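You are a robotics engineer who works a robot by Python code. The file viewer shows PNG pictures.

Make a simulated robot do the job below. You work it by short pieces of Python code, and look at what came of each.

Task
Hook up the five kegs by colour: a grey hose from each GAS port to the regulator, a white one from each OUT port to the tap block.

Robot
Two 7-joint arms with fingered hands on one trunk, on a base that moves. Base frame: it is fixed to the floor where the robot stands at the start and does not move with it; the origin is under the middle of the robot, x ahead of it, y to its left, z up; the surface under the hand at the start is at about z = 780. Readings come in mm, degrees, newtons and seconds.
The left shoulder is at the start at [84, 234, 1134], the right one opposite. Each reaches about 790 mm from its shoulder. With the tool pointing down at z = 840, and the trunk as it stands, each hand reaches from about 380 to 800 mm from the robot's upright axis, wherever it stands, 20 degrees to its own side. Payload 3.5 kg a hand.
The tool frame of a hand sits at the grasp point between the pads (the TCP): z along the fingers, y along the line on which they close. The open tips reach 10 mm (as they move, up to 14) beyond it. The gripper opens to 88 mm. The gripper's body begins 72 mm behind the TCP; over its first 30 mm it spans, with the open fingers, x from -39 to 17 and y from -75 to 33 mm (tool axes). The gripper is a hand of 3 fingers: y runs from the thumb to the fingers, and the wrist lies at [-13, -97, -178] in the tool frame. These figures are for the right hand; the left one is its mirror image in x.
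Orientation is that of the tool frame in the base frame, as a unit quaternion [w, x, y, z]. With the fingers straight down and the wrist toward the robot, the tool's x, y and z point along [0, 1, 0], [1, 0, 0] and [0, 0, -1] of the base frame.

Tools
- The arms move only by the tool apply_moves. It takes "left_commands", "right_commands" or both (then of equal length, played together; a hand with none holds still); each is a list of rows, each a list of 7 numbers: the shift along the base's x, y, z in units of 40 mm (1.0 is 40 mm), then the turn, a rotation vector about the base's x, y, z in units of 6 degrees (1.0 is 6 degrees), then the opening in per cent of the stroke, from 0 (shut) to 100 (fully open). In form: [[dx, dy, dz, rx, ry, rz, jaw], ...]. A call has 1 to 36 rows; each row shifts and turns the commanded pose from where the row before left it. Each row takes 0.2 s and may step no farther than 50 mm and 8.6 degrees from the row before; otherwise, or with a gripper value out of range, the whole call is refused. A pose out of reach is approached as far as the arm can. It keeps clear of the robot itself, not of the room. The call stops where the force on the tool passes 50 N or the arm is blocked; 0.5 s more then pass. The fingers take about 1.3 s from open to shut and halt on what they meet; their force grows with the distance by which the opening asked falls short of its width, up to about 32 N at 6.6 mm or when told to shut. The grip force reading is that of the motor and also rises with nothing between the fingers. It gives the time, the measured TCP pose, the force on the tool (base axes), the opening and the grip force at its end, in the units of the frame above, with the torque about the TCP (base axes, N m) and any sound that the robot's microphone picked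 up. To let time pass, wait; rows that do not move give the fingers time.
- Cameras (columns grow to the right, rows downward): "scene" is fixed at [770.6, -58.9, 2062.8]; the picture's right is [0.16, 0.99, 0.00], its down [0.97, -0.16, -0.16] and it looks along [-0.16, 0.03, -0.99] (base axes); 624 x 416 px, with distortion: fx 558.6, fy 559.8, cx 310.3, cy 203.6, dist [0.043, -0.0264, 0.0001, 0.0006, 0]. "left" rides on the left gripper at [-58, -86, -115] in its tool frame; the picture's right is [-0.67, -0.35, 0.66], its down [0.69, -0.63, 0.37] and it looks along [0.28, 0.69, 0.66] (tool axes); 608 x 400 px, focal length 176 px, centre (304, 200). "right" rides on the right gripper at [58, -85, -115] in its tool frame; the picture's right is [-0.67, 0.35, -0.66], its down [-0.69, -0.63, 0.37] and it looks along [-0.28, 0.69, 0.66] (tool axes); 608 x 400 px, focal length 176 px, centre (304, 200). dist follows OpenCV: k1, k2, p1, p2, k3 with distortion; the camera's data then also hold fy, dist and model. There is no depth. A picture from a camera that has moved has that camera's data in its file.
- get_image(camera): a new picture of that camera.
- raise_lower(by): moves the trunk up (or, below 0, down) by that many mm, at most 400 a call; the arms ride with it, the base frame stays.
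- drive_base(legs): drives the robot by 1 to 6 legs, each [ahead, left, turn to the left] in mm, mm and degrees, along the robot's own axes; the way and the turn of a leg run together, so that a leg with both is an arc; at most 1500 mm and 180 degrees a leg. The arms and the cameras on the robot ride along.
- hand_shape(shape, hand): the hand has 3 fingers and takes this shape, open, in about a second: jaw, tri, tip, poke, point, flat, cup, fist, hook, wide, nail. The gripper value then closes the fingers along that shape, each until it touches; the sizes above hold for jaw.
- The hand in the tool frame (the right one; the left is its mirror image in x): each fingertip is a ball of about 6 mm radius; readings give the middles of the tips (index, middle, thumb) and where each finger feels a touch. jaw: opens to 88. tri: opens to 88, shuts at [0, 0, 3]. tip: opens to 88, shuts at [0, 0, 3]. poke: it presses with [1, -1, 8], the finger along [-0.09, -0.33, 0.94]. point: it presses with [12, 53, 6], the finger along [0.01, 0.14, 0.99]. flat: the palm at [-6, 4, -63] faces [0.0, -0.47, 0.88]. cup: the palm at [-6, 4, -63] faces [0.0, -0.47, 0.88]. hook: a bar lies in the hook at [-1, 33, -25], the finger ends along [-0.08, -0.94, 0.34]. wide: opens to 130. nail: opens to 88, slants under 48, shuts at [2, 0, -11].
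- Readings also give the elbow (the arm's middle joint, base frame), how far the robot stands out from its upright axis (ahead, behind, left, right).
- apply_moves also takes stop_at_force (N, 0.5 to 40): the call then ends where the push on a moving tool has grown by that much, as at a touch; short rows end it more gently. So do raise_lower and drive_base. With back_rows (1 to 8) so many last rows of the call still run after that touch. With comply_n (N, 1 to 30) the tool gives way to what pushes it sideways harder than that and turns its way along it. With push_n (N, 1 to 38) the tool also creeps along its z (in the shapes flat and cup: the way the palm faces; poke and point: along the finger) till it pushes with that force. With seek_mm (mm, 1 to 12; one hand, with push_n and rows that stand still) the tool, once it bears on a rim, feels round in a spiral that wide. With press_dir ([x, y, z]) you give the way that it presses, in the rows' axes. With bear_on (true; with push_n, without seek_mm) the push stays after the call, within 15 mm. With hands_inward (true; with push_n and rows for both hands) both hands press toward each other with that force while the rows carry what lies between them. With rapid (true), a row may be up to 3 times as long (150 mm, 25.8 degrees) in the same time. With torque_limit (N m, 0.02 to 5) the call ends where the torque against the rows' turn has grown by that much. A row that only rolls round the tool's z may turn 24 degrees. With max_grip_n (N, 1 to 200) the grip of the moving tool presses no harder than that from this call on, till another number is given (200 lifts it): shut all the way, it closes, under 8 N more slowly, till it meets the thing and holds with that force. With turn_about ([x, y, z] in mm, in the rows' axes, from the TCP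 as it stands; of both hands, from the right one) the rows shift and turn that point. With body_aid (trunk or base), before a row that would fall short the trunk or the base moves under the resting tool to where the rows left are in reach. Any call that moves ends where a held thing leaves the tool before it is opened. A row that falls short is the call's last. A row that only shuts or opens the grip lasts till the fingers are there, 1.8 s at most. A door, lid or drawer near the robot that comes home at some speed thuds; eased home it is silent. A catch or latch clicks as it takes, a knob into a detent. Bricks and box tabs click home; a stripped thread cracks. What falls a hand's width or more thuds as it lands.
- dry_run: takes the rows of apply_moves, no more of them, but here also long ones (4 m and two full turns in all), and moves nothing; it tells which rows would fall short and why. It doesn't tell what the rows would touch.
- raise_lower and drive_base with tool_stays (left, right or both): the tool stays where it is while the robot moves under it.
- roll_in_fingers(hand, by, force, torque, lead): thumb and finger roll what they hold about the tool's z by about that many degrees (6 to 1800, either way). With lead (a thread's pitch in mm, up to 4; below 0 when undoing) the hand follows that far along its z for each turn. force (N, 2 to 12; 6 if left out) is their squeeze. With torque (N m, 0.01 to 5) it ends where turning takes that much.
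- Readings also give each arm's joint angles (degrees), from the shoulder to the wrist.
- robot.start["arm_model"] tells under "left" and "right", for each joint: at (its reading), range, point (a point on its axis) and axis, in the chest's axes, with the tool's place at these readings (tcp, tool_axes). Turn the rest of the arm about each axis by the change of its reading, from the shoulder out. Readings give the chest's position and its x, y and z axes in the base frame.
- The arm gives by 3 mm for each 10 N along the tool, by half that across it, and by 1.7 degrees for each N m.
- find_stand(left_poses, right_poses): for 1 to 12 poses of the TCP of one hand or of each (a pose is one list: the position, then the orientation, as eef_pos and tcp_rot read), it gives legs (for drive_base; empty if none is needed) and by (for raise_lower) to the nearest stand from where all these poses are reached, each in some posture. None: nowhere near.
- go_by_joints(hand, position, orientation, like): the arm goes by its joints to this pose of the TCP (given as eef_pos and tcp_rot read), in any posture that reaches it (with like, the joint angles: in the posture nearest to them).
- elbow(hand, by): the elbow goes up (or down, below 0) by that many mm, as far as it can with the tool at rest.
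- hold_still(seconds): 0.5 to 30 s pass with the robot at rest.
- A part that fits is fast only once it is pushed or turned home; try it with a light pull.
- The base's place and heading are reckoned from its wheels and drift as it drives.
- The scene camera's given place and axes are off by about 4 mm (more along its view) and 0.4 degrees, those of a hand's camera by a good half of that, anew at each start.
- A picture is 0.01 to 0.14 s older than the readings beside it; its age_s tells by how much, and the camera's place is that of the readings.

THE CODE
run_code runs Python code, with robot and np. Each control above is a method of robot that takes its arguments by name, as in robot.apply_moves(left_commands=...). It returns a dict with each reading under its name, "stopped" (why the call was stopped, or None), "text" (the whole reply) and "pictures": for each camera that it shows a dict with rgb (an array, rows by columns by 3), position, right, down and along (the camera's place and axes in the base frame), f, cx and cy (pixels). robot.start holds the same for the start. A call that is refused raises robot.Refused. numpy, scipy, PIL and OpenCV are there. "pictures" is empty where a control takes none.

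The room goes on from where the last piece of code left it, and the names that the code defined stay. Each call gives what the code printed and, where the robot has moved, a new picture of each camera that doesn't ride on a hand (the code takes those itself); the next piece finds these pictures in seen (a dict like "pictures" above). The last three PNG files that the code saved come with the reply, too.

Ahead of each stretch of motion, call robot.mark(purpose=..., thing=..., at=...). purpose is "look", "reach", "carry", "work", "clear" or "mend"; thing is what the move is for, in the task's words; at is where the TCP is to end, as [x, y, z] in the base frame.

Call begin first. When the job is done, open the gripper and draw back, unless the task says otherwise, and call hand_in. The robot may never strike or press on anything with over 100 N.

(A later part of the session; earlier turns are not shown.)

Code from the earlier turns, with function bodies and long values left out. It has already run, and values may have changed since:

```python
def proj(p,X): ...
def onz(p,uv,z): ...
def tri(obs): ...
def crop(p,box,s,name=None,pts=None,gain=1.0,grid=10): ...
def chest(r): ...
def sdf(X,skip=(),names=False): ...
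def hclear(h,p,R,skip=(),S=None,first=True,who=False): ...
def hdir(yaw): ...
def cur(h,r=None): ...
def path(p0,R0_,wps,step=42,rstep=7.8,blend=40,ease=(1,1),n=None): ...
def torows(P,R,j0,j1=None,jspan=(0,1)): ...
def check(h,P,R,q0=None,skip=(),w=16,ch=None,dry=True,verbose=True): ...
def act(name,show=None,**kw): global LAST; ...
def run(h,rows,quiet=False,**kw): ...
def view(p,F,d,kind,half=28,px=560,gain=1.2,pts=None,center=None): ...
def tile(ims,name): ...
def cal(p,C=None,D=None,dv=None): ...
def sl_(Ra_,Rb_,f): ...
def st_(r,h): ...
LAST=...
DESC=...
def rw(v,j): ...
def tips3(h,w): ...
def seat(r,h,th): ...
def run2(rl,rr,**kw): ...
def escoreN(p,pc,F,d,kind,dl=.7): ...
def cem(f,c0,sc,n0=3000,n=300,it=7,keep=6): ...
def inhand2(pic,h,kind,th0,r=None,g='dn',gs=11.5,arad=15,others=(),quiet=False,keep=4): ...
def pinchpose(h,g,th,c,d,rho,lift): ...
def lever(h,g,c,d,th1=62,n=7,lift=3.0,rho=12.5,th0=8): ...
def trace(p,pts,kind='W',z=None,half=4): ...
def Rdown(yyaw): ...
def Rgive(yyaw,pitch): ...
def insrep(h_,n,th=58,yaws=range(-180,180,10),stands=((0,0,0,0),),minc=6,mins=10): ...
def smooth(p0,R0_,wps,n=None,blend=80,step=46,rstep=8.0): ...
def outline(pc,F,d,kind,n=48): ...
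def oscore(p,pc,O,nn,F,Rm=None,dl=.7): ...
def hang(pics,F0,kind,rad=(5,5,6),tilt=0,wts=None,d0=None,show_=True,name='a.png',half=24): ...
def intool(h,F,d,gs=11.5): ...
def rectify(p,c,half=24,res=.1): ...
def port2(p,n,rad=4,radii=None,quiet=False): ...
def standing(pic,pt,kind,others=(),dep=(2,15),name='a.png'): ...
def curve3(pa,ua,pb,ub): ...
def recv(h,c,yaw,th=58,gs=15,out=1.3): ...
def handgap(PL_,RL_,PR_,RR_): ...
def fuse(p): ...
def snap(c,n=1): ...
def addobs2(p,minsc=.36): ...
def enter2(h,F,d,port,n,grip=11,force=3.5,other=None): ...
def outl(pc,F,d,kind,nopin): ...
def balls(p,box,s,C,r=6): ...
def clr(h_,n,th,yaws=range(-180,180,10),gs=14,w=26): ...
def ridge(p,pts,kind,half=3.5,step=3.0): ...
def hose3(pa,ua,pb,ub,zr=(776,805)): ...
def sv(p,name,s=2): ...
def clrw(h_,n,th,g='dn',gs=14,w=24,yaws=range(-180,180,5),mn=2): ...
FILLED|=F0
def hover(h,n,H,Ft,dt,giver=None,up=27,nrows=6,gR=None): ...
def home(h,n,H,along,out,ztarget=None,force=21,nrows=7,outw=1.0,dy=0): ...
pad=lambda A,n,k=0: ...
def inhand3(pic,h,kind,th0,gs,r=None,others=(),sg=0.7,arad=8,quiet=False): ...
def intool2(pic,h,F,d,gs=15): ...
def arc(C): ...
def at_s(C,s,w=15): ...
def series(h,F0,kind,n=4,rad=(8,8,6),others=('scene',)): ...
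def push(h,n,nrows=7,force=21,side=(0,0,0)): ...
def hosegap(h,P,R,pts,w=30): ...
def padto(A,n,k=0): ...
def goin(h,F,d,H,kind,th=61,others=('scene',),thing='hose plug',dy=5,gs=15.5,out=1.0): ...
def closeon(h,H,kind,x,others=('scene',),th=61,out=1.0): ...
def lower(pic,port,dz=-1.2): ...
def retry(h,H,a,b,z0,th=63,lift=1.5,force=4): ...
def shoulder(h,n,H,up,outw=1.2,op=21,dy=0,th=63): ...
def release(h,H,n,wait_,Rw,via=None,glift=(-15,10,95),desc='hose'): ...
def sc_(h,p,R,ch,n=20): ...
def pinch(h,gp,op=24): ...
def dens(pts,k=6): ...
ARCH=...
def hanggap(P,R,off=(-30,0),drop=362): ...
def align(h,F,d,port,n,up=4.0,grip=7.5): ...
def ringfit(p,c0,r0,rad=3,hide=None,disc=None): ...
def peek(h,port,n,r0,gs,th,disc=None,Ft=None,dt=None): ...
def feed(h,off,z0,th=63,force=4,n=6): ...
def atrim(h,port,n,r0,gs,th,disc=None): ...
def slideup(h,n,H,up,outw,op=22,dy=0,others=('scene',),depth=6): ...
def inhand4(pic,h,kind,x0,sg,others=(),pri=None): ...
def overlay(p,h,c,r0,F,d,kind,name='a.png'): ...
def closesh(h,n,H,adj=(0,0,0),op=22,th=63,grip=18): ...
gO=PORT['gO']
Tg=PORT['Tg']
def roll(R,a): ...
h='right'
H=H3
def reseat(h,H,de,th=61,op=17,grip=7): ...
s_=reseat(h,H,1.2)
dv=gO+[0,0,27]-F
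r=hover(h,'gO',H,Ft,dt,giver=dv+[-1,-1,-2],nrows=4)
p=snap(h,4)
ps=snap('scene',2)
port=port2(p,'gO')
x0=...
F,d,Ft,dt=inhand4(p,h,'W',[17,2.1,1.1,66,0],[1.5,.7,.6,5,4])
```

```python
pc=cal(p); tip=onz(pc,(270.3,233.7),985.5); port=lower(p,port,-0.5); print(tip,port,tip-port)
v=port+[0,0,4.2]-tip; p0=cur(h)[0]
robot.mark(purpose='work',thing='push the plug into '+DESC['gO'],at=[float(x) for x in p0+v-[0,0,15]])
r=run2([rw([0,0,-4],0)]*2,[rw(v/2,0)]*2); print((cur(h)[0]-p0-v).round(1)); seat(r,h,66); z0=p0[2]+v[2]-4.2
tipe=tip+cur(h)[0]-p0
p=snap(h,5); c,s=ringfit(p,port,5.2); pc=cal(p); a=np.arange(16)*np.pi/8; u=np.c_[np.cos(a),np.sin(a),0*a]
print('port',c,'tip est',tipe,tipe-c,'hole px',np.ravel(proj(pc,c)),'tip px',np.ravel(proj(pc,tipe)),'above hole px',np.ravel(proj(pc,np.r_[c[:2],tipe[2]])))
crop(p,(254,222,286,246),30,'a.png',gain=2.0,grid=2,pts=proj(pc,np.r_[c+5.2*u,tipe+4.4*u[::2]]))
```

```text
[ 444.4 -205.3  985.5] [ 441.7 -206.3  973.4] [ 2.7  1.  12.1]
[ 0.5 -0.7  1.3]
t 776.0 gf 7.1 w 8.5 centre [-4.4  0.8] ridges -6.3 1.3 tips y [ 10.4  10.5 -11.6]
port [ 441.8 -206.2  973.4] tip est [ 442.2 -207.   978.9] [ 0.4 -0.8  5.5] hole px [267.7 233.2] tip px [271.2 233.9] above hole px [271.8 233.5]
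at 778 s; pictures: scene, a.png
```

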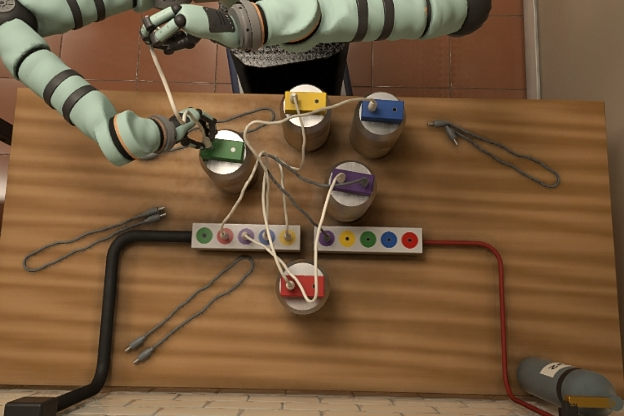

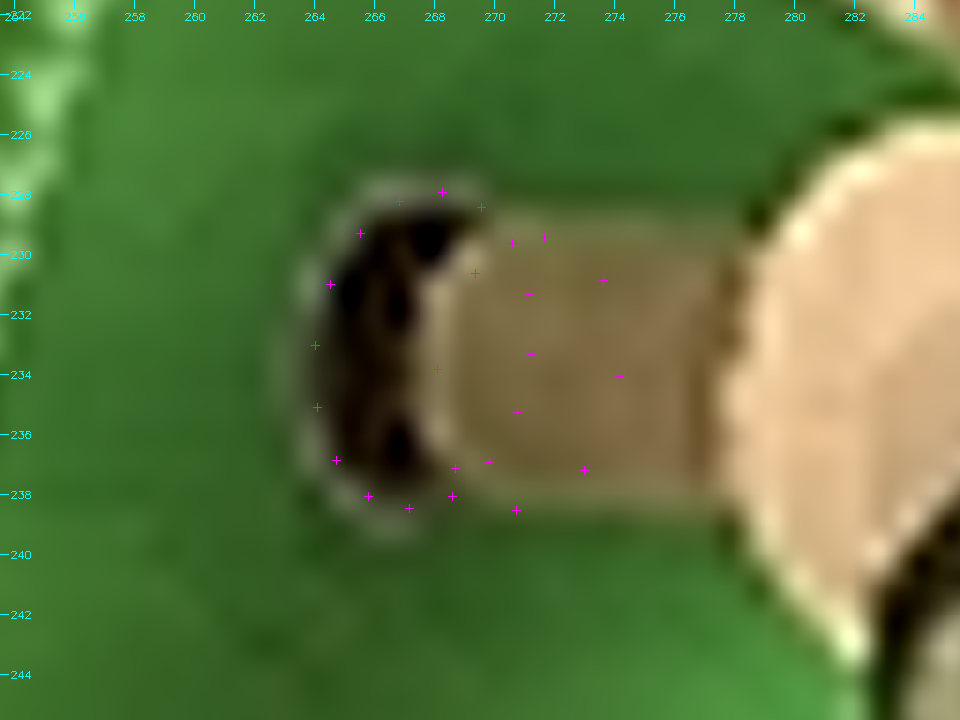

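```python
z0=cur(h)[0][2]-5.2; pA=cur(h)[0]
r=run2([rw([0,0,-2.2],0)]*2,[rw([0,0.3,-2.2],0)]*2); print((cur(h)[0]-pA).round(1),r['right_force'])
p=snap(h,5); crop(p,(256,222,288,246),30,'a.png',gain=2.0,grid=2)
```

```text
[-0.7  0.8 -4.9] [0.2, -0.4, -0.8]
at 779 s; pictures: scene, a.png
```

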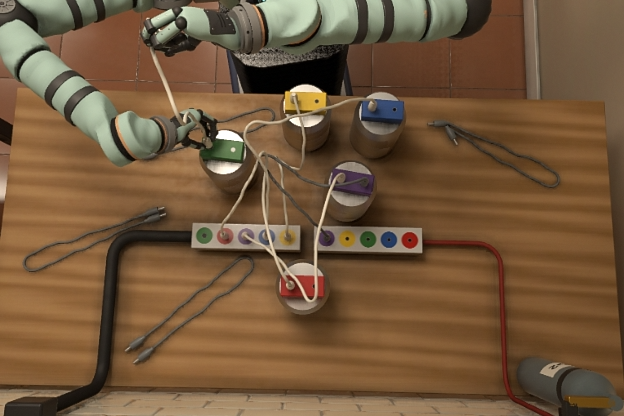

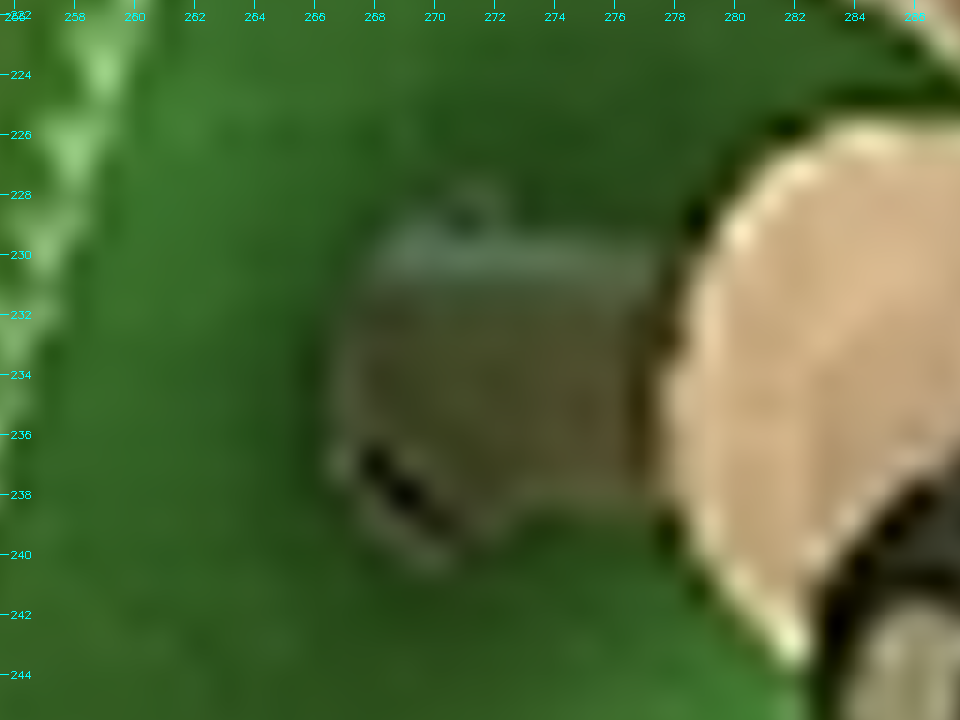

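```python
r=run2([rw([0,0,-2.0],0)]*6,[rw([0.3,0,-2.0],0)]+[rw([0,0,-2.2],0)]*5,stop_at_force=4); st_(r,h); dep=z0-r['right_eef_pos'][2]; print('depth %.1f'%dep, r['left_eef_pos']); seat(r,h,66)
p=snap(h,3); crop(p,(245,205,335,275),10,'a.png',gain=2.0,grid=5)
```

```text
t 780.6 stopped in row 5 (right hand): the force on the tool changed by as much as was asked; the commanded pose now lies on the row's line, as far along as the tool got pos [439.4, -209.6, 1001.7] F [-0.1, -0.4, 1.7] w 8.5 gf 7.2 touch [[3.2, 6.7, 4.1], [-8.7, 6.9, 3.8], [-2.7, -5.8, 3.2]] 
depth 6.5 [417.9, -214.7, 1363.7]
t 780.6 gf 7.2 w 8.5 centre [-3.9  1.1] ridges -7.0 0.8 tips y [ 10.4  10.5 -11.4]
at 781 s; pictures: scene, a.png
```

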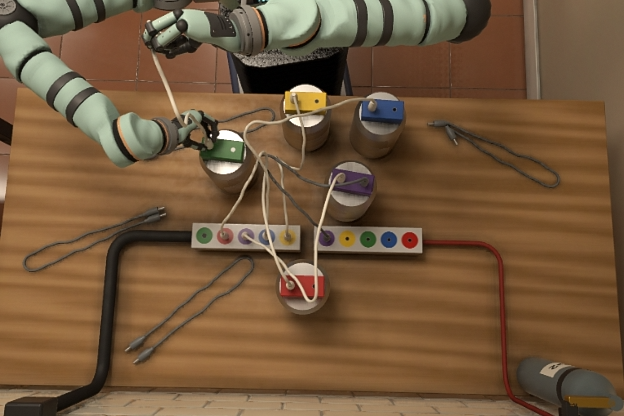

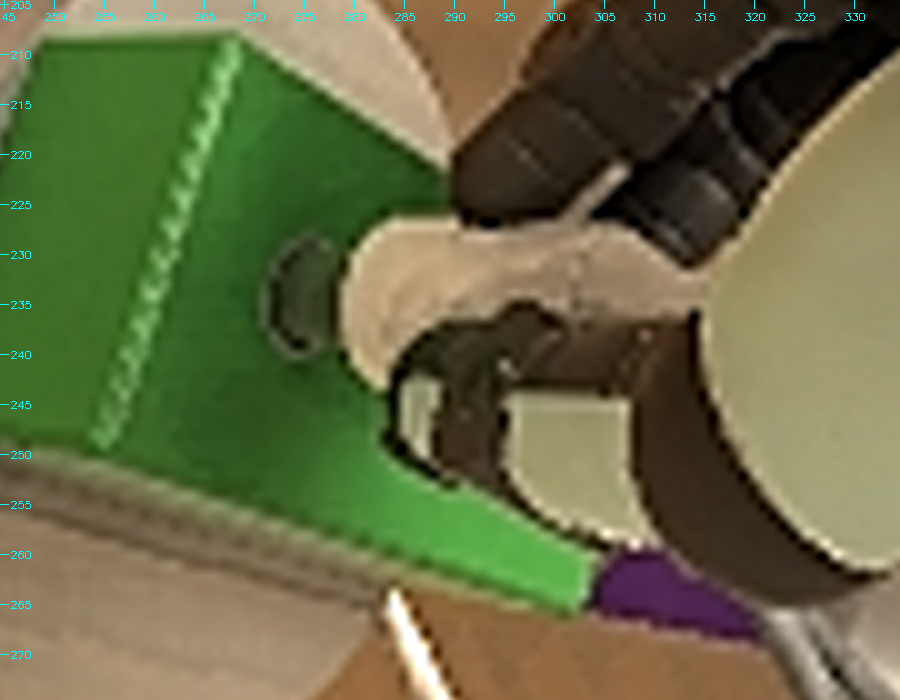

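```python
p=slideup(h,'gO',H,11.5,1.8,op=20,dy=0)
ps=snap('scene',2); F,d=hang([p,ps],gO+[0,0,9],'W',rad=(2,2,3),tilt=4,wts=[1,.6]); print(intool2(p,h,F,d,28))
```

```text
t 783.1 None pos [440.0, -209.5, 1014.3] F [0.0, -0.7, -0.6] w 16.6 gf 0.0 touch None 
front [ 440.7 -205.6  983.6] d [0.01, 0.02, -1.0] scores [0.32, 0.37]
plug in tool: along 27.4 out 2.3 y 2.1 theta 67.9
(np.float64(27.436991101851998), np.float64(2.2506551200898013), np.float64(2.0776860730280036))
at 783 s; pictures: scene, b.png, a.png
```

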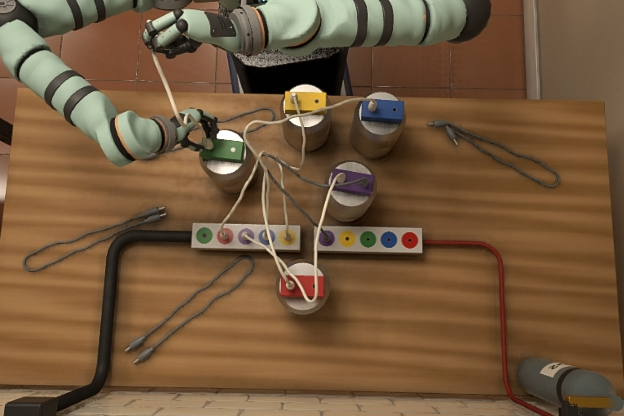

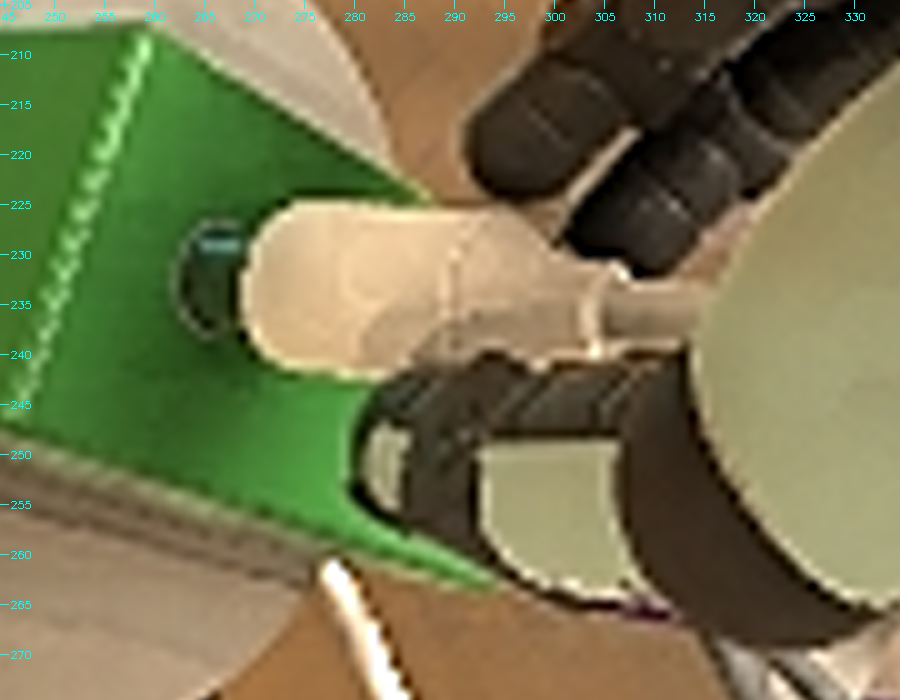

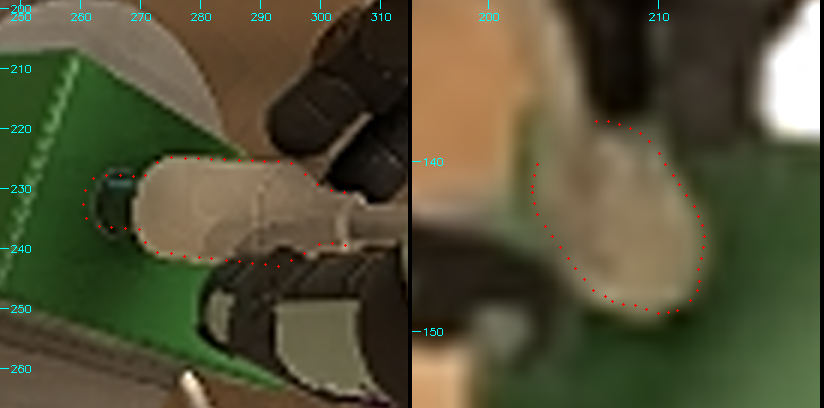

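```python
ok=closesh(h,'gO',H,adj=(1.0,0,0),op=20,th=67); print(ok)
if ok:
    r=push(h,'gO',8,force=21); seat(r,h,67); p=snap(h,2); crop(p,(245,205,335,275),10,'a.png',gain=2.0,grid=5)
```

```text
t 785.0 None pos [441.0, -208.9, 1013.8] F [-0.4, -0.7, 0.6] w 4.6 gf 14.6 touch [[3.1, 7.4, 3.4], [-7.4, 5.7, 2.3], [-1.2, -6.2, 4.0]] 
t 785.0 gf 14.6 w 4.6 centre [-1.8  0.9] ridges -7.0 0.2 tips y [10.3  8.  -9.5]
TCP over port 39.9
True
t 787.0 None pos [438.9, -207.6, 1001.5] F [-0.9, -2.7, 20.7] w 5.2 gf 17.8 touch [[4.3, 4.9, 3.7], [-6.7, 6.1, 4.0], [-3.3, -5.3, 3.0]] snap
went 12.3 TCP over port 27.6
t 787.0 gf 17.8 w 5.2 centre [-2.9  0.2] ridges -7.3 1.2 tips y [  6.5   7.4 -10.2]
at 788 s; pictures: scene, b.png, a.png
```

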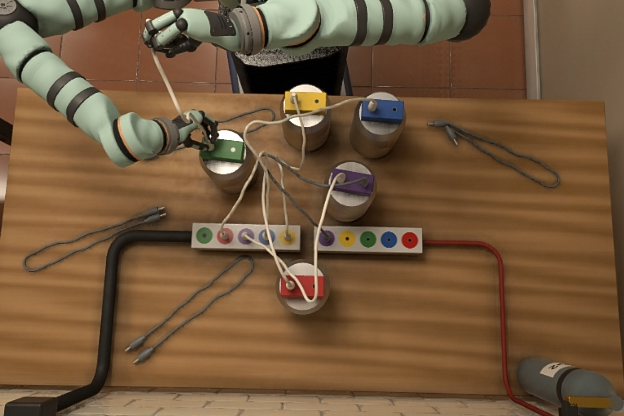

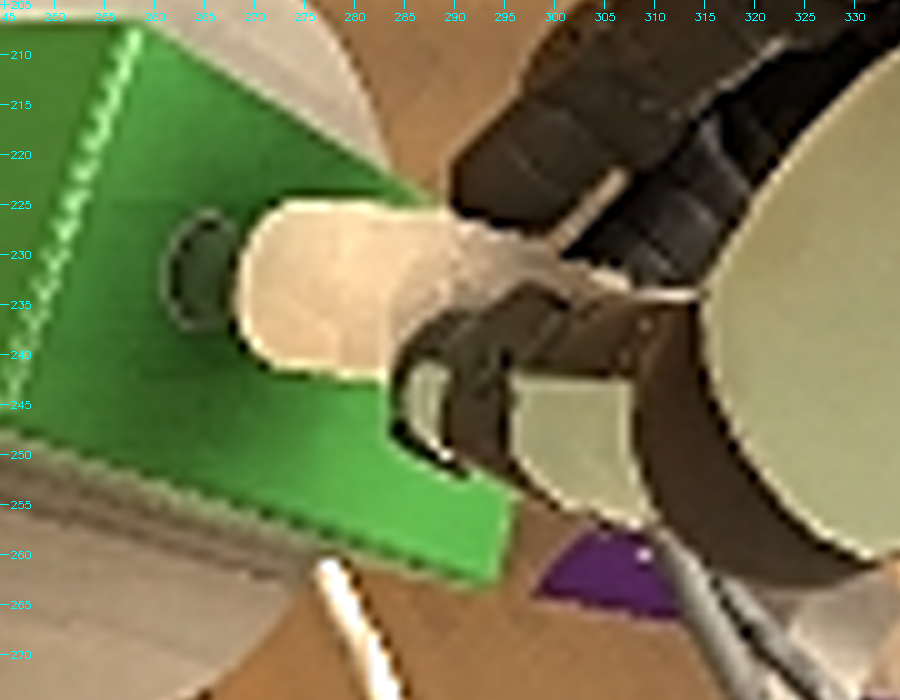

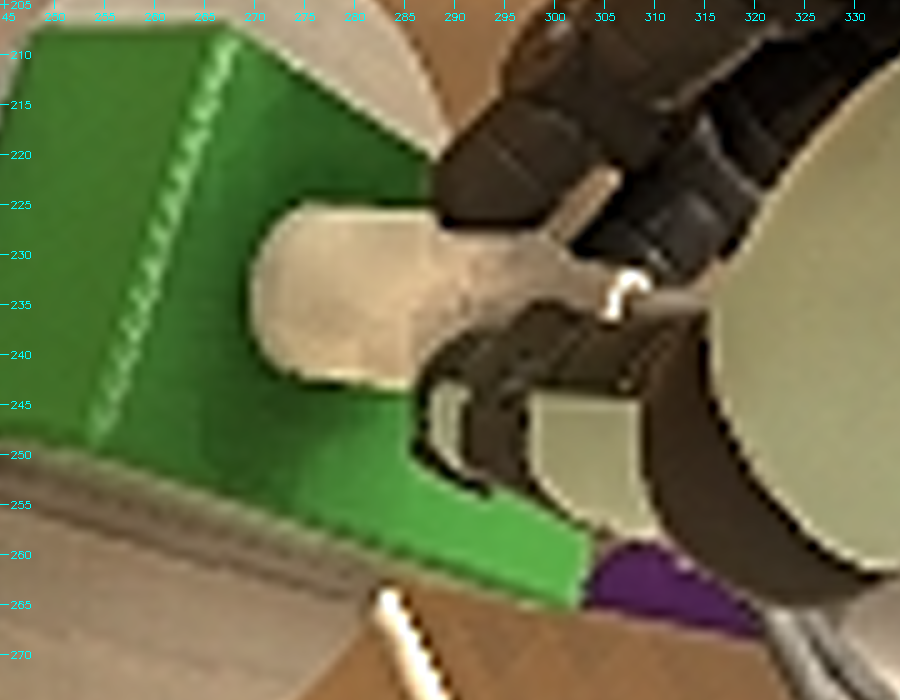

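```python
FILLED.add('gO'); ch=chest(LAST); pR,RR0=cur('right'); pL,RL=cur('left'); H2=55
pr,Rr=recv('right',Tg+[0,0,70],H2,th=62); pi_,Ri_=recv('right',Tg,H2,th=66); waitR=pr-85*hdir(H2)+[0,0,40]
print(sc_('right',waitR,Rr,ch),sc_('right',pi_,Ri_,ch),hclear('right',pi_,Ri_,skip=('Tg',),first=False,who=True),[int(min(hosegap('right',[pr,pi_],[Rr,Ri_],ARCH[k],34))) for k in ARCH])
PR_,RR_=path(pR+[0,0,6],RR0,[(pR-24*hdir(50)+[0,0,38],RR0),(np.array([450,-310,1035.]),sl_(RR0,Rr,.5)),(waitR,Rr)],step=32,blend=25)
check('right',PR_,RR_,w=26,skip=('gO',))
for psi,pit in ((-20,30),(-30,30),(-30,20),(-40,30)):
    gE=Tg+[0,0,72+180]-103*hdir(psi-90)
    PL_,RL_=smooth(pL,RL,[(np.array([490,-235,1290.]),Rgive(-55,60)),(gE+[-25,-15,105],Rgive(psi-5,42)),(gE,Rgive(psi,pit))],step=34,rstep=7,blend=60)
    print(psi,pit,gE.round()); check('left',PL_,RL_,w=0,dry=False); print([int(hosegap('left',PL_,RL_,ARCH[a],0).min()) for a in ARCH])
    k=4; n=max(len(PR_),len(PL_)+k)-1; PLp,RLp,PRp,RRp=padto(PL_,n,k),padto(RL_,n,k),padto(PR_,n),padto(RR_,n)
    S=PLp-103*RLp[:,:,0]-[0,0,180]; print('hands',handgap(PLp,RLp,PRp,RRp).min().round(),handgap(gE[None],RL_[-1:],pr[None],Rr[None]).round(),'short-right',min(hosegap('right',[p_],[R_],[s-[0,0,15],s+[0,0,110]],34)[0] for p_,R_,s in zip(PRp,RRp,S)),'solid',sdf(S-[0,0,16],()).min().round())
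```

```text
30/j4=67 30/j4=57 (22.1, 'tap', [2.0, -21.0, -16.0]) [118, 72, 175, 22]
rows 10 hand clear (39.2, 'kegg', [2.0, -25.0, -16.0]) at 0 | sim err 0 margin 34 arm clear 156@0 minJ6 91 end [ 117.   79. -109.   67.  -62.  118.   -9.] elbow [ 297. -455. 1149.]
  dry: every row is in reach
-20 30 [ 631. -168. 1082.]
rows 20 hand clear (107.3, 'pluggO', [-60.0, -89.0, -119.0]) at 20 | sim err 0 margin 25 arm clear 59@19 minJ6 12 end [138.  24. -96.  74.  76. -61. 100.] elbow [ 365.  168. 1217.]
[61, 100, 124, 46]
hands 140.0 [129.] short-right 36 solid 39.0
-30 30 [ 647. -175. 1082.]
rows 20 hand clear (118.3, 'pluggO', [-60.0, -89.0, -119.0]) at 20 | sim err 0 margin 26 arm clear 62@19 minJ6 12 end [ 138.   25. -100.   70.   77.  -43.   85.] elbow [ 368.  174. 1215.]
[70, 93, 116, 50]
hands 140.0 [124.] short-right 38 solid 39.0
-30 20 [ 647. -175. 1082.]
rows 20 hand clear (126.6, 'plugrO', [10.0, 28.0, -17.0]) at 20 | sim err 0 margin 26 arm clear 54@19 minJ6 12 end [137.  21. -96.  58. 101. -50.  64.] elbow [ 367.  153. 1207.]
[94, 98, 136, 53]
hands 140.0 [123.] short-right 38 solid 39.0
-40 30 [ 662. -186. 1082.]
rows 20 hand clear (125.9, 'plugrO', [-2.0, -16.0, -16.0]) at 20 | sim err 0 margin 24 arm clear 57@19 minJ6 12 end [ 140.   22. -110.   62.   94.  -23.   59.] elbow [ 363.  161. 1218.]
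[79, 79, 105, 56]
hands 140.0 [118.] short-right 39 solid 39.0
at 788 s; pictures: scene
```

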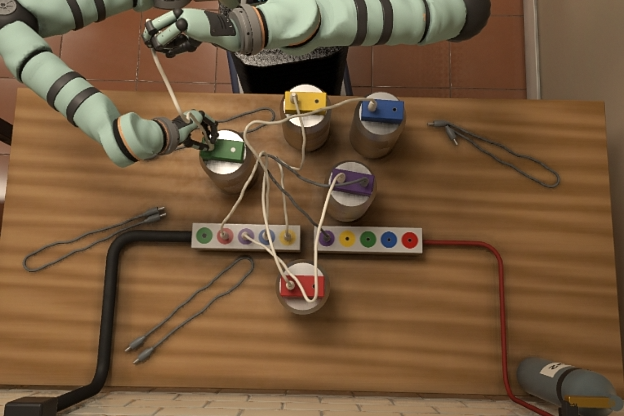

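```python
psi,pit=-25,28; gE=Tg+[0,0,72+180]-103*hdir(psi-90)
PL_,RL_=smooth(pL,RL,[(np.array([490,-235,1290.]),Rgive(-55,60)),(gE+[-25,-15,105],Rgive(psi-5,42)),(gE,Rgive(psi,pit))],step=34,rstep=7,blend=60)
rr=torows(PR_,RR_,30,34); k=3; rl=[[0]*7]*k+torows(PL_,RL_,0); n=max(len(rr),len(rl)); rr2=rr+[[0]*6+[34]]*(n-len(rr))
t=robot.dry_run(left_commands=rl,right_commands=rr2)['text'].split('\n')[0]; print(t)
if 'every row' in t:
    robot.mark(purpose='clear',thing='white hose in the green keg OUT port',at=[float(v) for v in pR+[0,0,2]])
    r=run('right',[rw([0,0,6],30),rw([0,0,0],30),rw([0,0,0],30)],quiet=True); st_(r,'right')
    robot.mark(purpose='carry',thing='white hose to the green port of the tap block',at=[float(v) for v in gE])
    r=run2(rl,rr2); st_(r,'left'); st_(r,'right'); print(r['left_fingertips'])
    r=act('hold_still',seconds=3); print(r['left_mean force'])
    pl=snap('left'); pr_=snap('right'); sv(pl,'a.png'); sv(pr_,'b.png')
```

```text
every row is in reach
t 788.7 None pos [441.2, -207.1, 1000.5] F [0.3, 0.3, 0.1] w 22.8 gf 0.0 touch None 
t 793.7 None pos [638.9, -172.5, 1080.2] F [-0.1, -0.1, -0.2] w 0.1 gf 12.0 touch None 
t 793.7 None pos [544.6, -334.9, 949.5] F [0.2, 0.0, 0.5] w 30.5 gf 0.0 touch None 
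[[-4.0, 5.1, -9.1], [7.1, -2.0, -48.9], [-1.9, -7.9, -11.0]]
[-0.05, 0.19, -0.28]
at 798 s; pictures: scene, a.png, b.png
```

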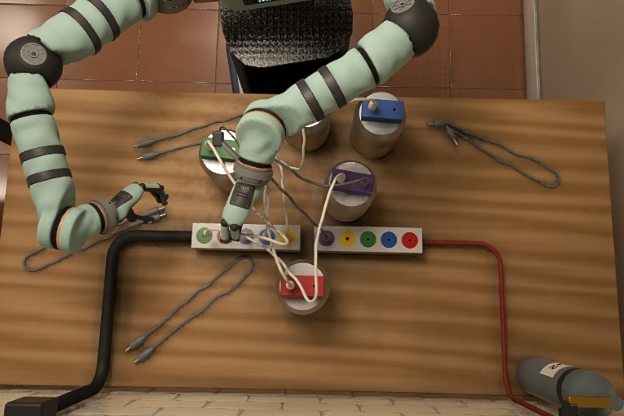

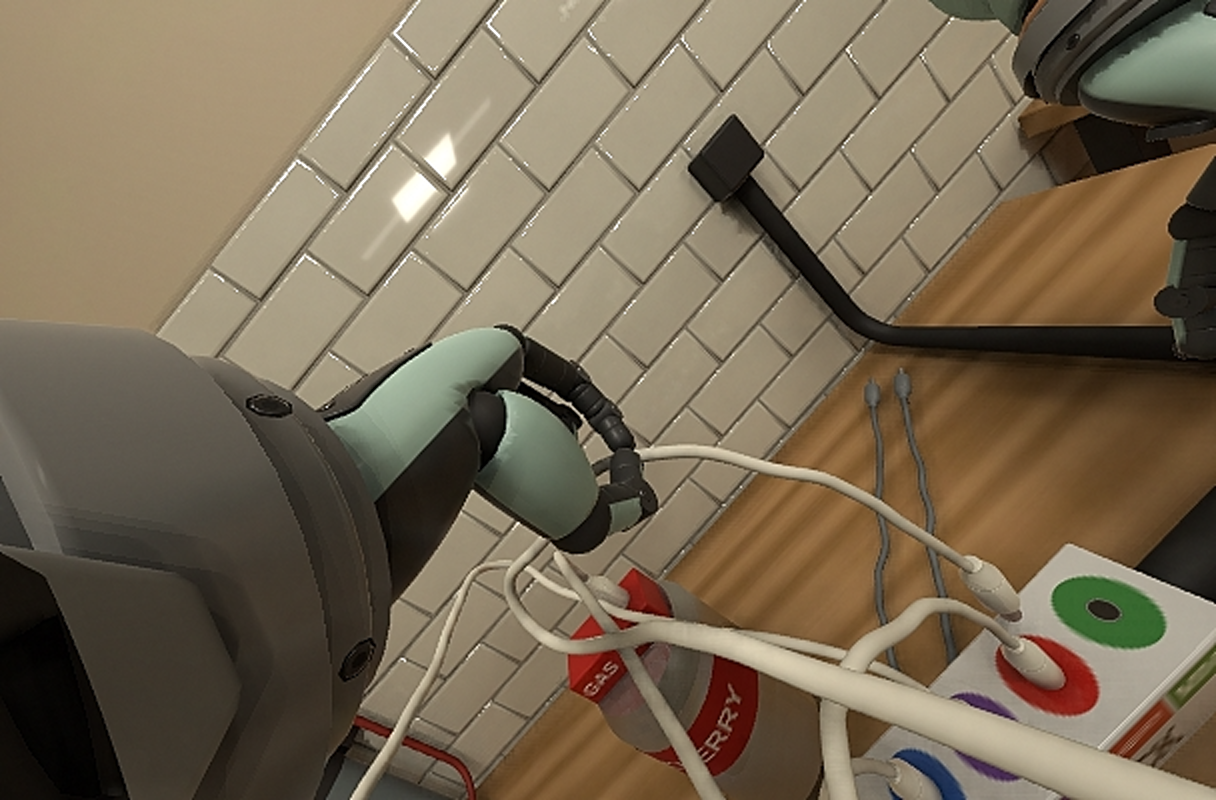

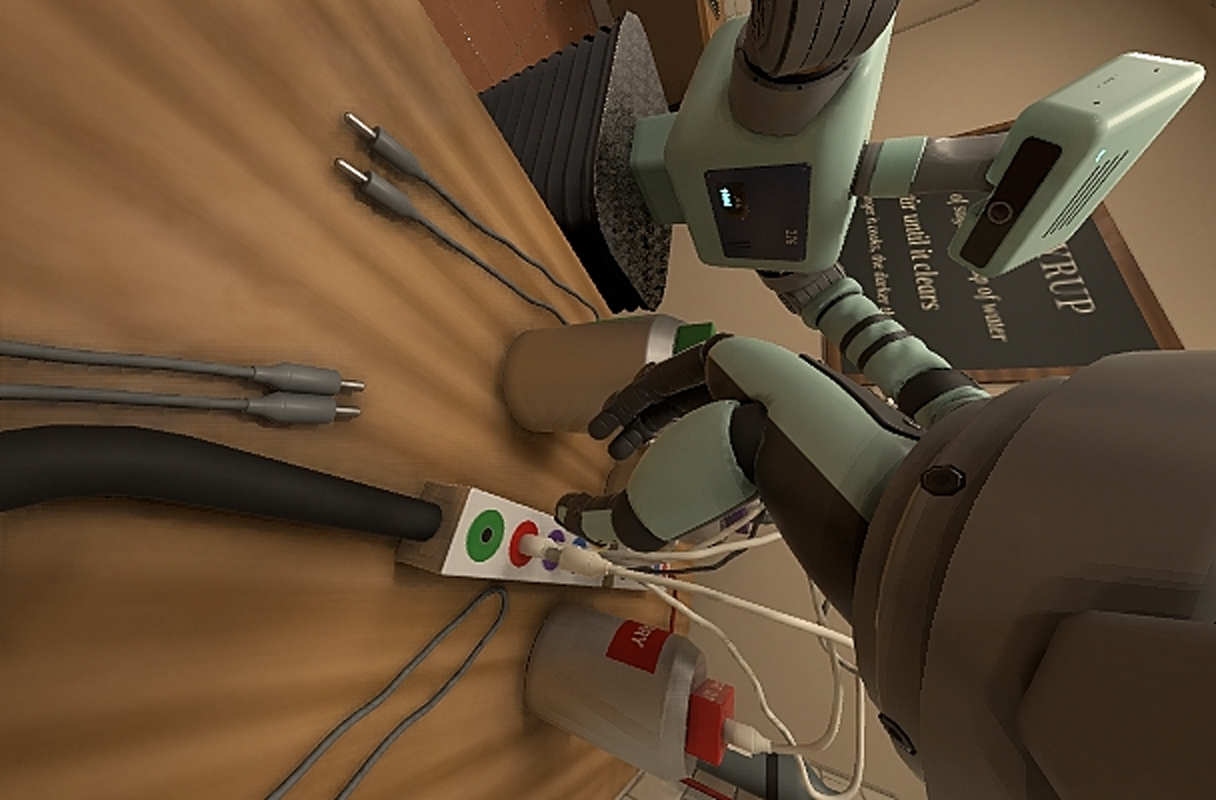

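```python
h='right'; H=H2; ps=snap('scene',2); pl=snap('left'); pr_=snap('right')
X,e=tri([(pr_,(280,278.5)),(pl,(502,302))]); print(X,e)
F,d=hang([pr_,ps,pl],X,'W',rad=(8,8,8),tilt=5,wts=[1,.6,.6]); tile([view(p,F,d,'W') for p in (pr_,ps,pl)],'a.png'); print(F,d.round(2).tolist(), F-Tg)
```

```text
[ 604.3 -237.2  879.6] [array([0. , 0.1]), array([0.2, 0.1])]
front [ 604.5 -239.3  884. ] d [0.01, 0.03, -1.0] scores [0.25, 0.36, 0.37]
[ 604.5 -239.3  884. ] [0.01, 0.03, -1.0] [ 9.  25.4 53.6]
at 802 s; pictures: a.png
```

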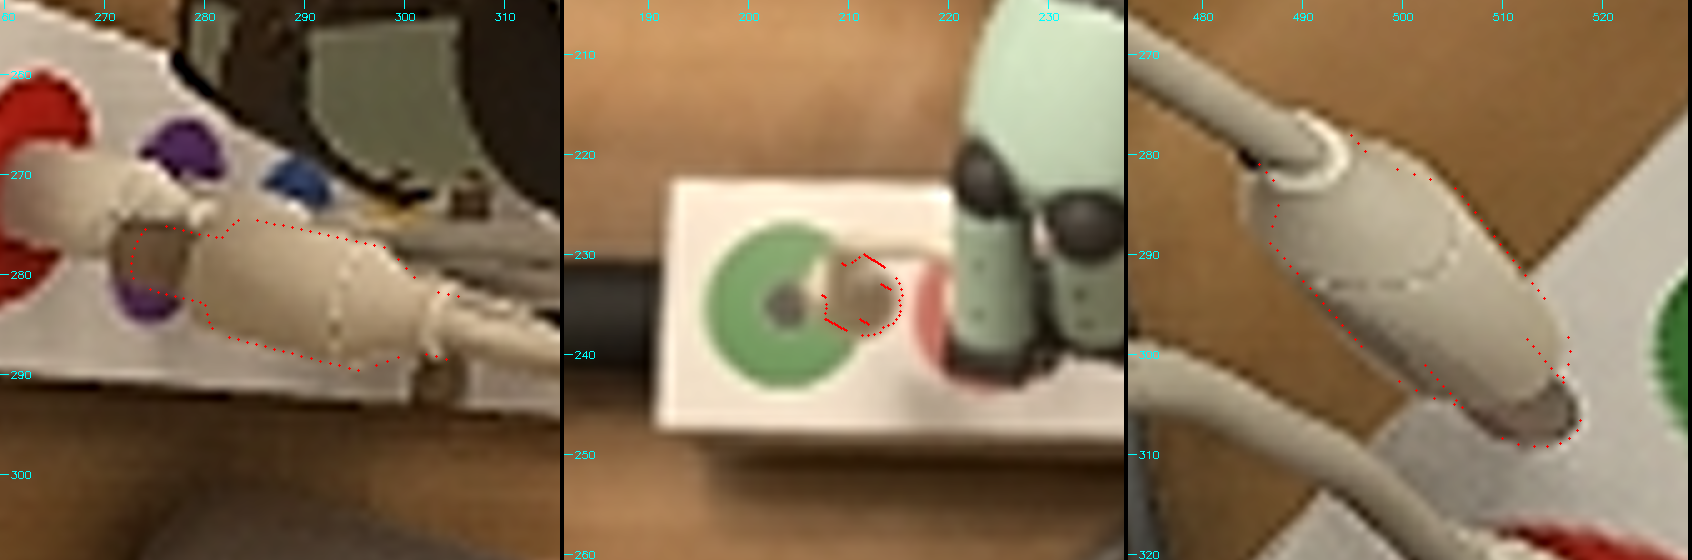

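```python
dv=Tg+[0,0,62]-np.array([604.3,-238.5,882]); pL,RL=cur('left'); pR,RR0=cur('right')
PL_,RL_=smooth(pL,RL,[(pL+dv,RL)],step=20); pre=recv('right',Tg+[0,0,62],H,th=62)[0]-38*hdir(H)+[0,0,14]-4*Rr[:,1]
PR_,RR_=path(pR,RR0,[(pre,Rr)],n=6)
robot.mark(purpose='carry',thing='white hose to the green port of the tap block',at=[float(v) for v in pL+dv])
r=run2(torows(PL_,RL_,0),torows(PR_,RR_,30)); st_(r,'left'); st_(r,'right'); r=act('hold_still',seconds=1.5)
Fm,pics=series(h,Tg+[0,0,62],'W',n=3,rad=(6,6,6),others=('scene','left'))
F,d=hang(pics,Fm,'W',rad=(2,2,2),tilt=4,wts=[1,.6,.6]); tile([view(p,F,d,'W') for p in pics],'a.png')
```

```text
t 804.9 None pos [629.5, -196.8, 1090.2] F [-0.6, 0.1, 0.1] w 0.1 gf 11.9 touch None 
t 804.9 None pos [578.9, -300.9, 925.1] F [-0.1, 0.0, 0.1] w 26.7 gf 0.0 touch None 
front [ 595.9 -264.3  891.5] d [0.0, 0.0, -1.0] scores [0.27, 0.26, 0.39]
front [ 595.9 -264.3  891.4] d [0.0, 0.0, -1.0] scores [0.28, 0.26, 0.38]
front [ 595.9 -264.3  891.4] d [0.0, 0.0, -1.0] scores [0.28, 0.26, 0.36]
mean [ 595.9 -264.3  891.4] spread [0. 0. 0.]
front [ 596.  -264.3  891. ] d [0.01, 0.03, -1.0] scores [0.28, 0.26, 0.37]
at 807 s; pictures: scene, a.png
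```

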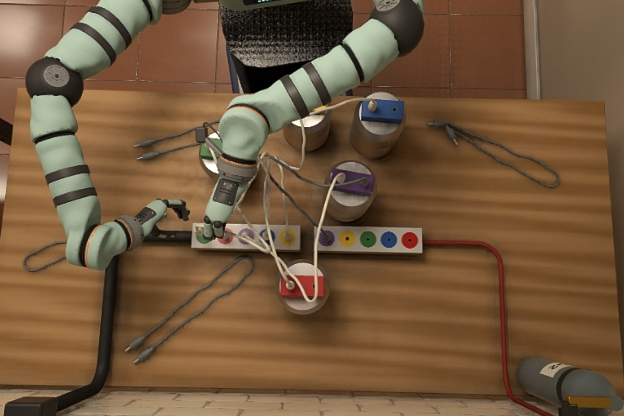

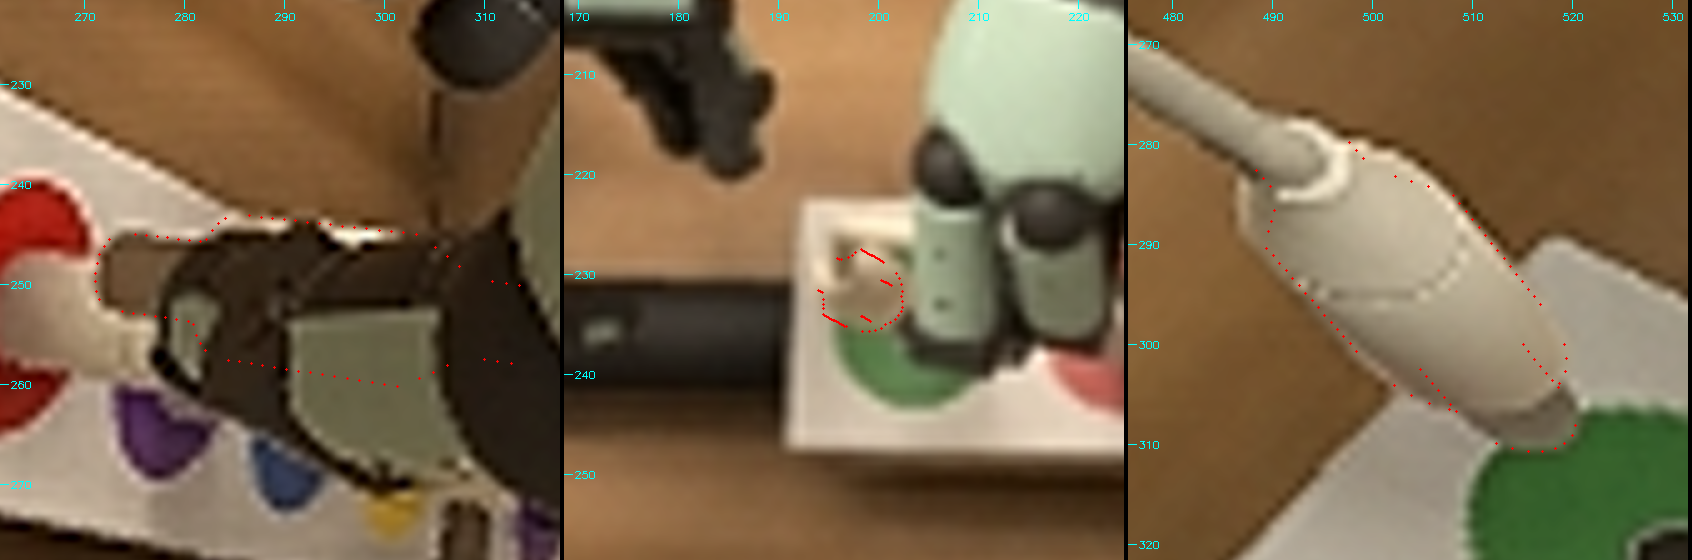

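```python
F2,d2=goin(h,Fm,np.array([0,0,-1.]),H,'W',th=62,thing='free plug of the white hose from the green keg',out=0.6,dy=3.5,others=('scene','left'))
p=snap(h,2); crop(p,(245,205,335,275),10,'b.png',gain=2.0,grid=5)
```

```text
rows 3 hand clear (55.0, 'plugTr', [-10.0, 36.0, -17.0]) at 3 | sim err 0 margin 40 arm clear 146@2 minJ6 109 end [ 110.   66. -106.   59.  -56.  109.   -3.] elbow [ 354. -412. 1120.]
  dry: every row is in reach
t 807.6 None pos [597.8, -268.8, 908.6] F [-0.9, 0.4, -0.2] w 29.8 gf 0.1 touch None 
[ 0.2 -0.8 -1. ]
front [ 595.2 -264.8  892.2] d [0.02, 0.01, -1.0] scores [0.41, 0.29, 0.25]
plug in tool: along 14.8 out 1.2 y 4.2 theta 62.3
plug in tool: along 14.1 out 0.3 y 4.7 theta 63.2
use [14.3  0.6  4.5]
at 808 s; pictures: scene, a.png, b.png
```

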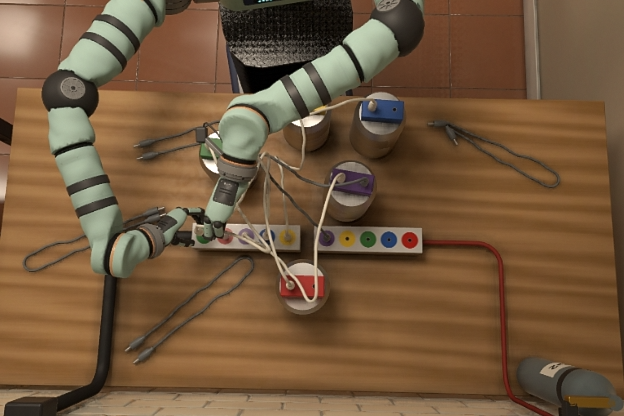

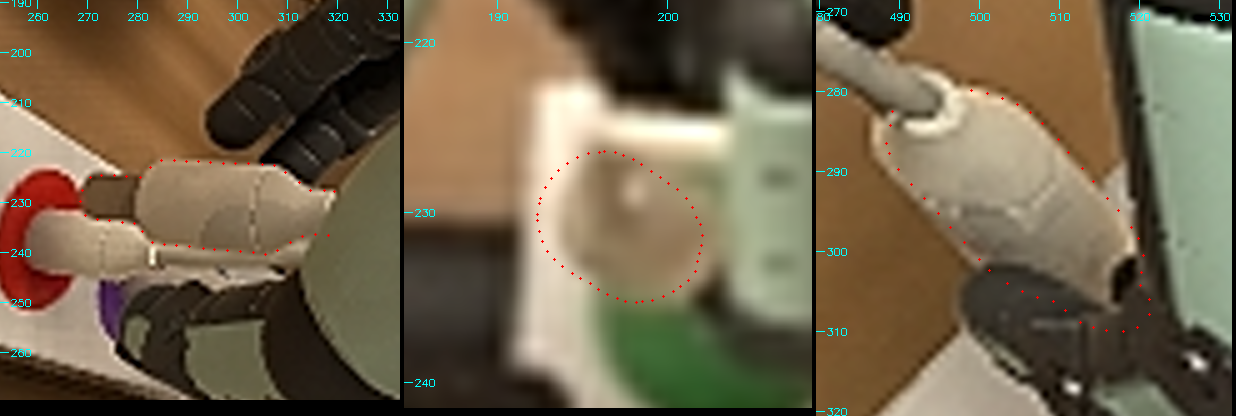

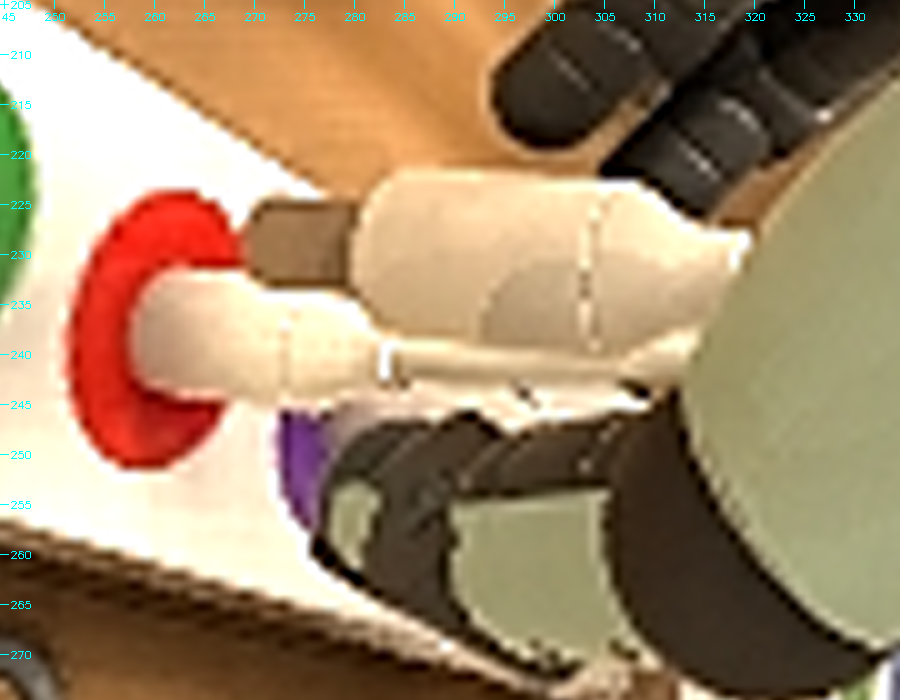

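```python
def close2(h,H,kind,x,others=('scene',),th=62,out=0.3,yk=2.0):
    al,ou,yy=x; v=(ou-out)*hdir(H)+(yy-yk)*cur(h)[1][:,1]+[0,0,(15.8-al)*.8]
    r=run(h,[rw(v/2,26),rw(v/2,18),rw([0,0,0],17)],quiet=True); r=run(h,[rw([0,0,0],0)],quiet=True,max_grip_n=7); st_(r,h); s_=seat(r,h,th)
    pics=[snap(h,3)]+[snap(c,2) for c in others]
    if s_ is None: s_=np.array([-3,0.])
    F,d,Ft,dt=inhand4(pics[0],h,kind,[16,-s_[0]-1.6,s_[1]+.4,th+2,0],[1.3,.8,.7,5,4],others=pics[1:]); tile([view(p,F,d,kind) for p in pics],'a.png'); return F,d,Ft,dt
F,d,Ft,dt=close2(h,H,'W',goin.x,others=('scene','left'),out=0.0)
```

```text
t 809.4 None pos [596.0, -265.3, 909.3] F [-0.5, -0.5, 1.1] w 14.0 gf 6.3 touch [[3.1, 7.1, 3.9], [-8.6, 8.1, 2.3], [-0.6, -5.4, 2.7]] 
t 809.4 gf 6.3 w 14.0 centre [-4.7  1.8] ridges -5.7 1.8 tips y [  9.9  13.1 -10. ]
in hand: along 15.4 out 2.6 y 1.7 theta 57.5 side -1.4 score 0.608 | tip [ 596.4 -264.5  875.6] tilt 5.0
at 809 s; pictures: scene, a.png
```

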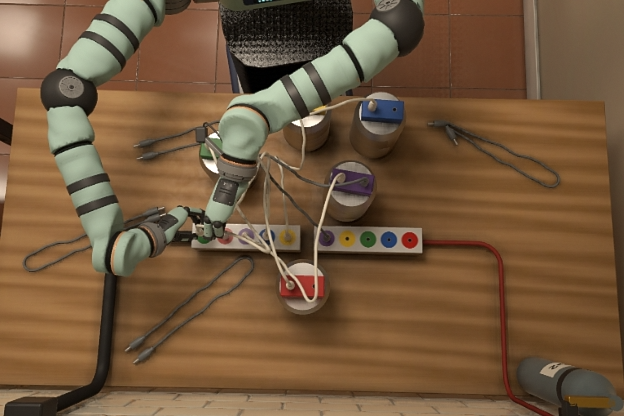

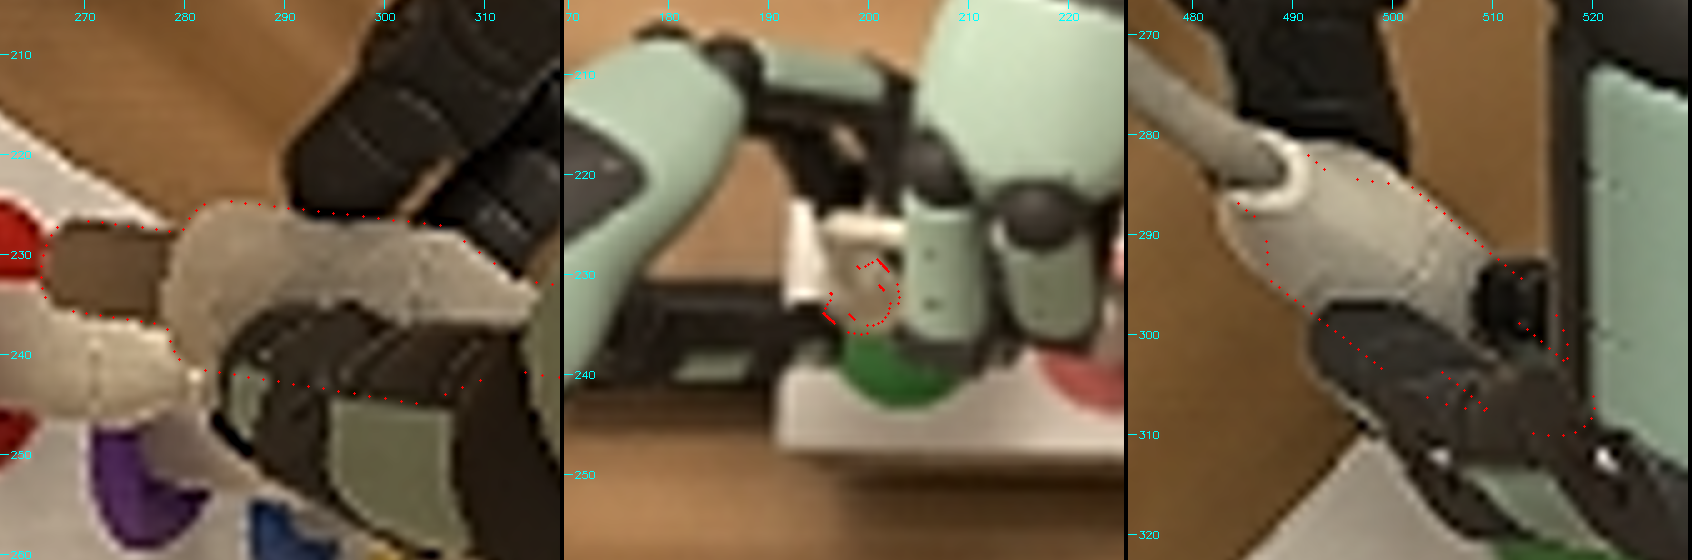

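```python
th_,sd_=np.radians(61),np.radians(-1); dt2=np.array([np.cos(th_)*np.cos(sd_),np.sin(sd_),np.sin(th_)*np.cos(sd_)]); Ft2=Ft-15.4*dt+15.4*dt2
r=hover(h,'Tg',H,Ft2,dt2,giver=Tg+[0,0,27]-Fm+[-1,-1.5,-2],nrows=4); s_=seat(r,h,61); print(r['left_force'])
p=snap(h,4); ps=snap('scene',2); pl=snap('left',2); F,d,Ft,dt=inhand4(p,h,'W',[15.6,-s_[0]-1.6,s_[1]+.3,61,-1],[1.2,.8,.7,5,4],others=[ps,pl]); port=port2(p,'Tg'); port2(pl,'Tg'); tile([view(q,F,d,'W') for q in (p,ps,pl)],'a.png'); overlay(p,h,port,5.2,F,d,'W','b.png')
```

```text
t 810.6 None pos [592.3, -269.7, 876.3] F [-0.8, -0.8, 0.6] w 13.3 gf 6.6 touch [[2.7, 7.0, 4.0], [-7.0, 7.9, 2.2], [-0.6, -5.2, 1.8]] 
t 810.6 gf 6.6 w 13.3 centre [-4.6  1.5] ridges -4.6 1.7 tips y [10.2 13.  -9.6]
[-0.3, -0.2, 0.4]
in hand: along 15.9 out 2.6 y 1.6 theta 57.6 side -1.6 score 0.567 | tip [ 593.9 -267.5  842. ] tilt 3.5
port Tg off [-0.6 -3.2] radii [ 4.9 17.8] score 0.49
port Tg off [ 0.2 -0.3] radii [ 5.6 17.6] score 0.27
tip-port [-1.1  0.3 11.7] hole px [257.7 231.2] tip px [267.7 231.1]
at 811 s; pictures: scene, a.png, b.png
```

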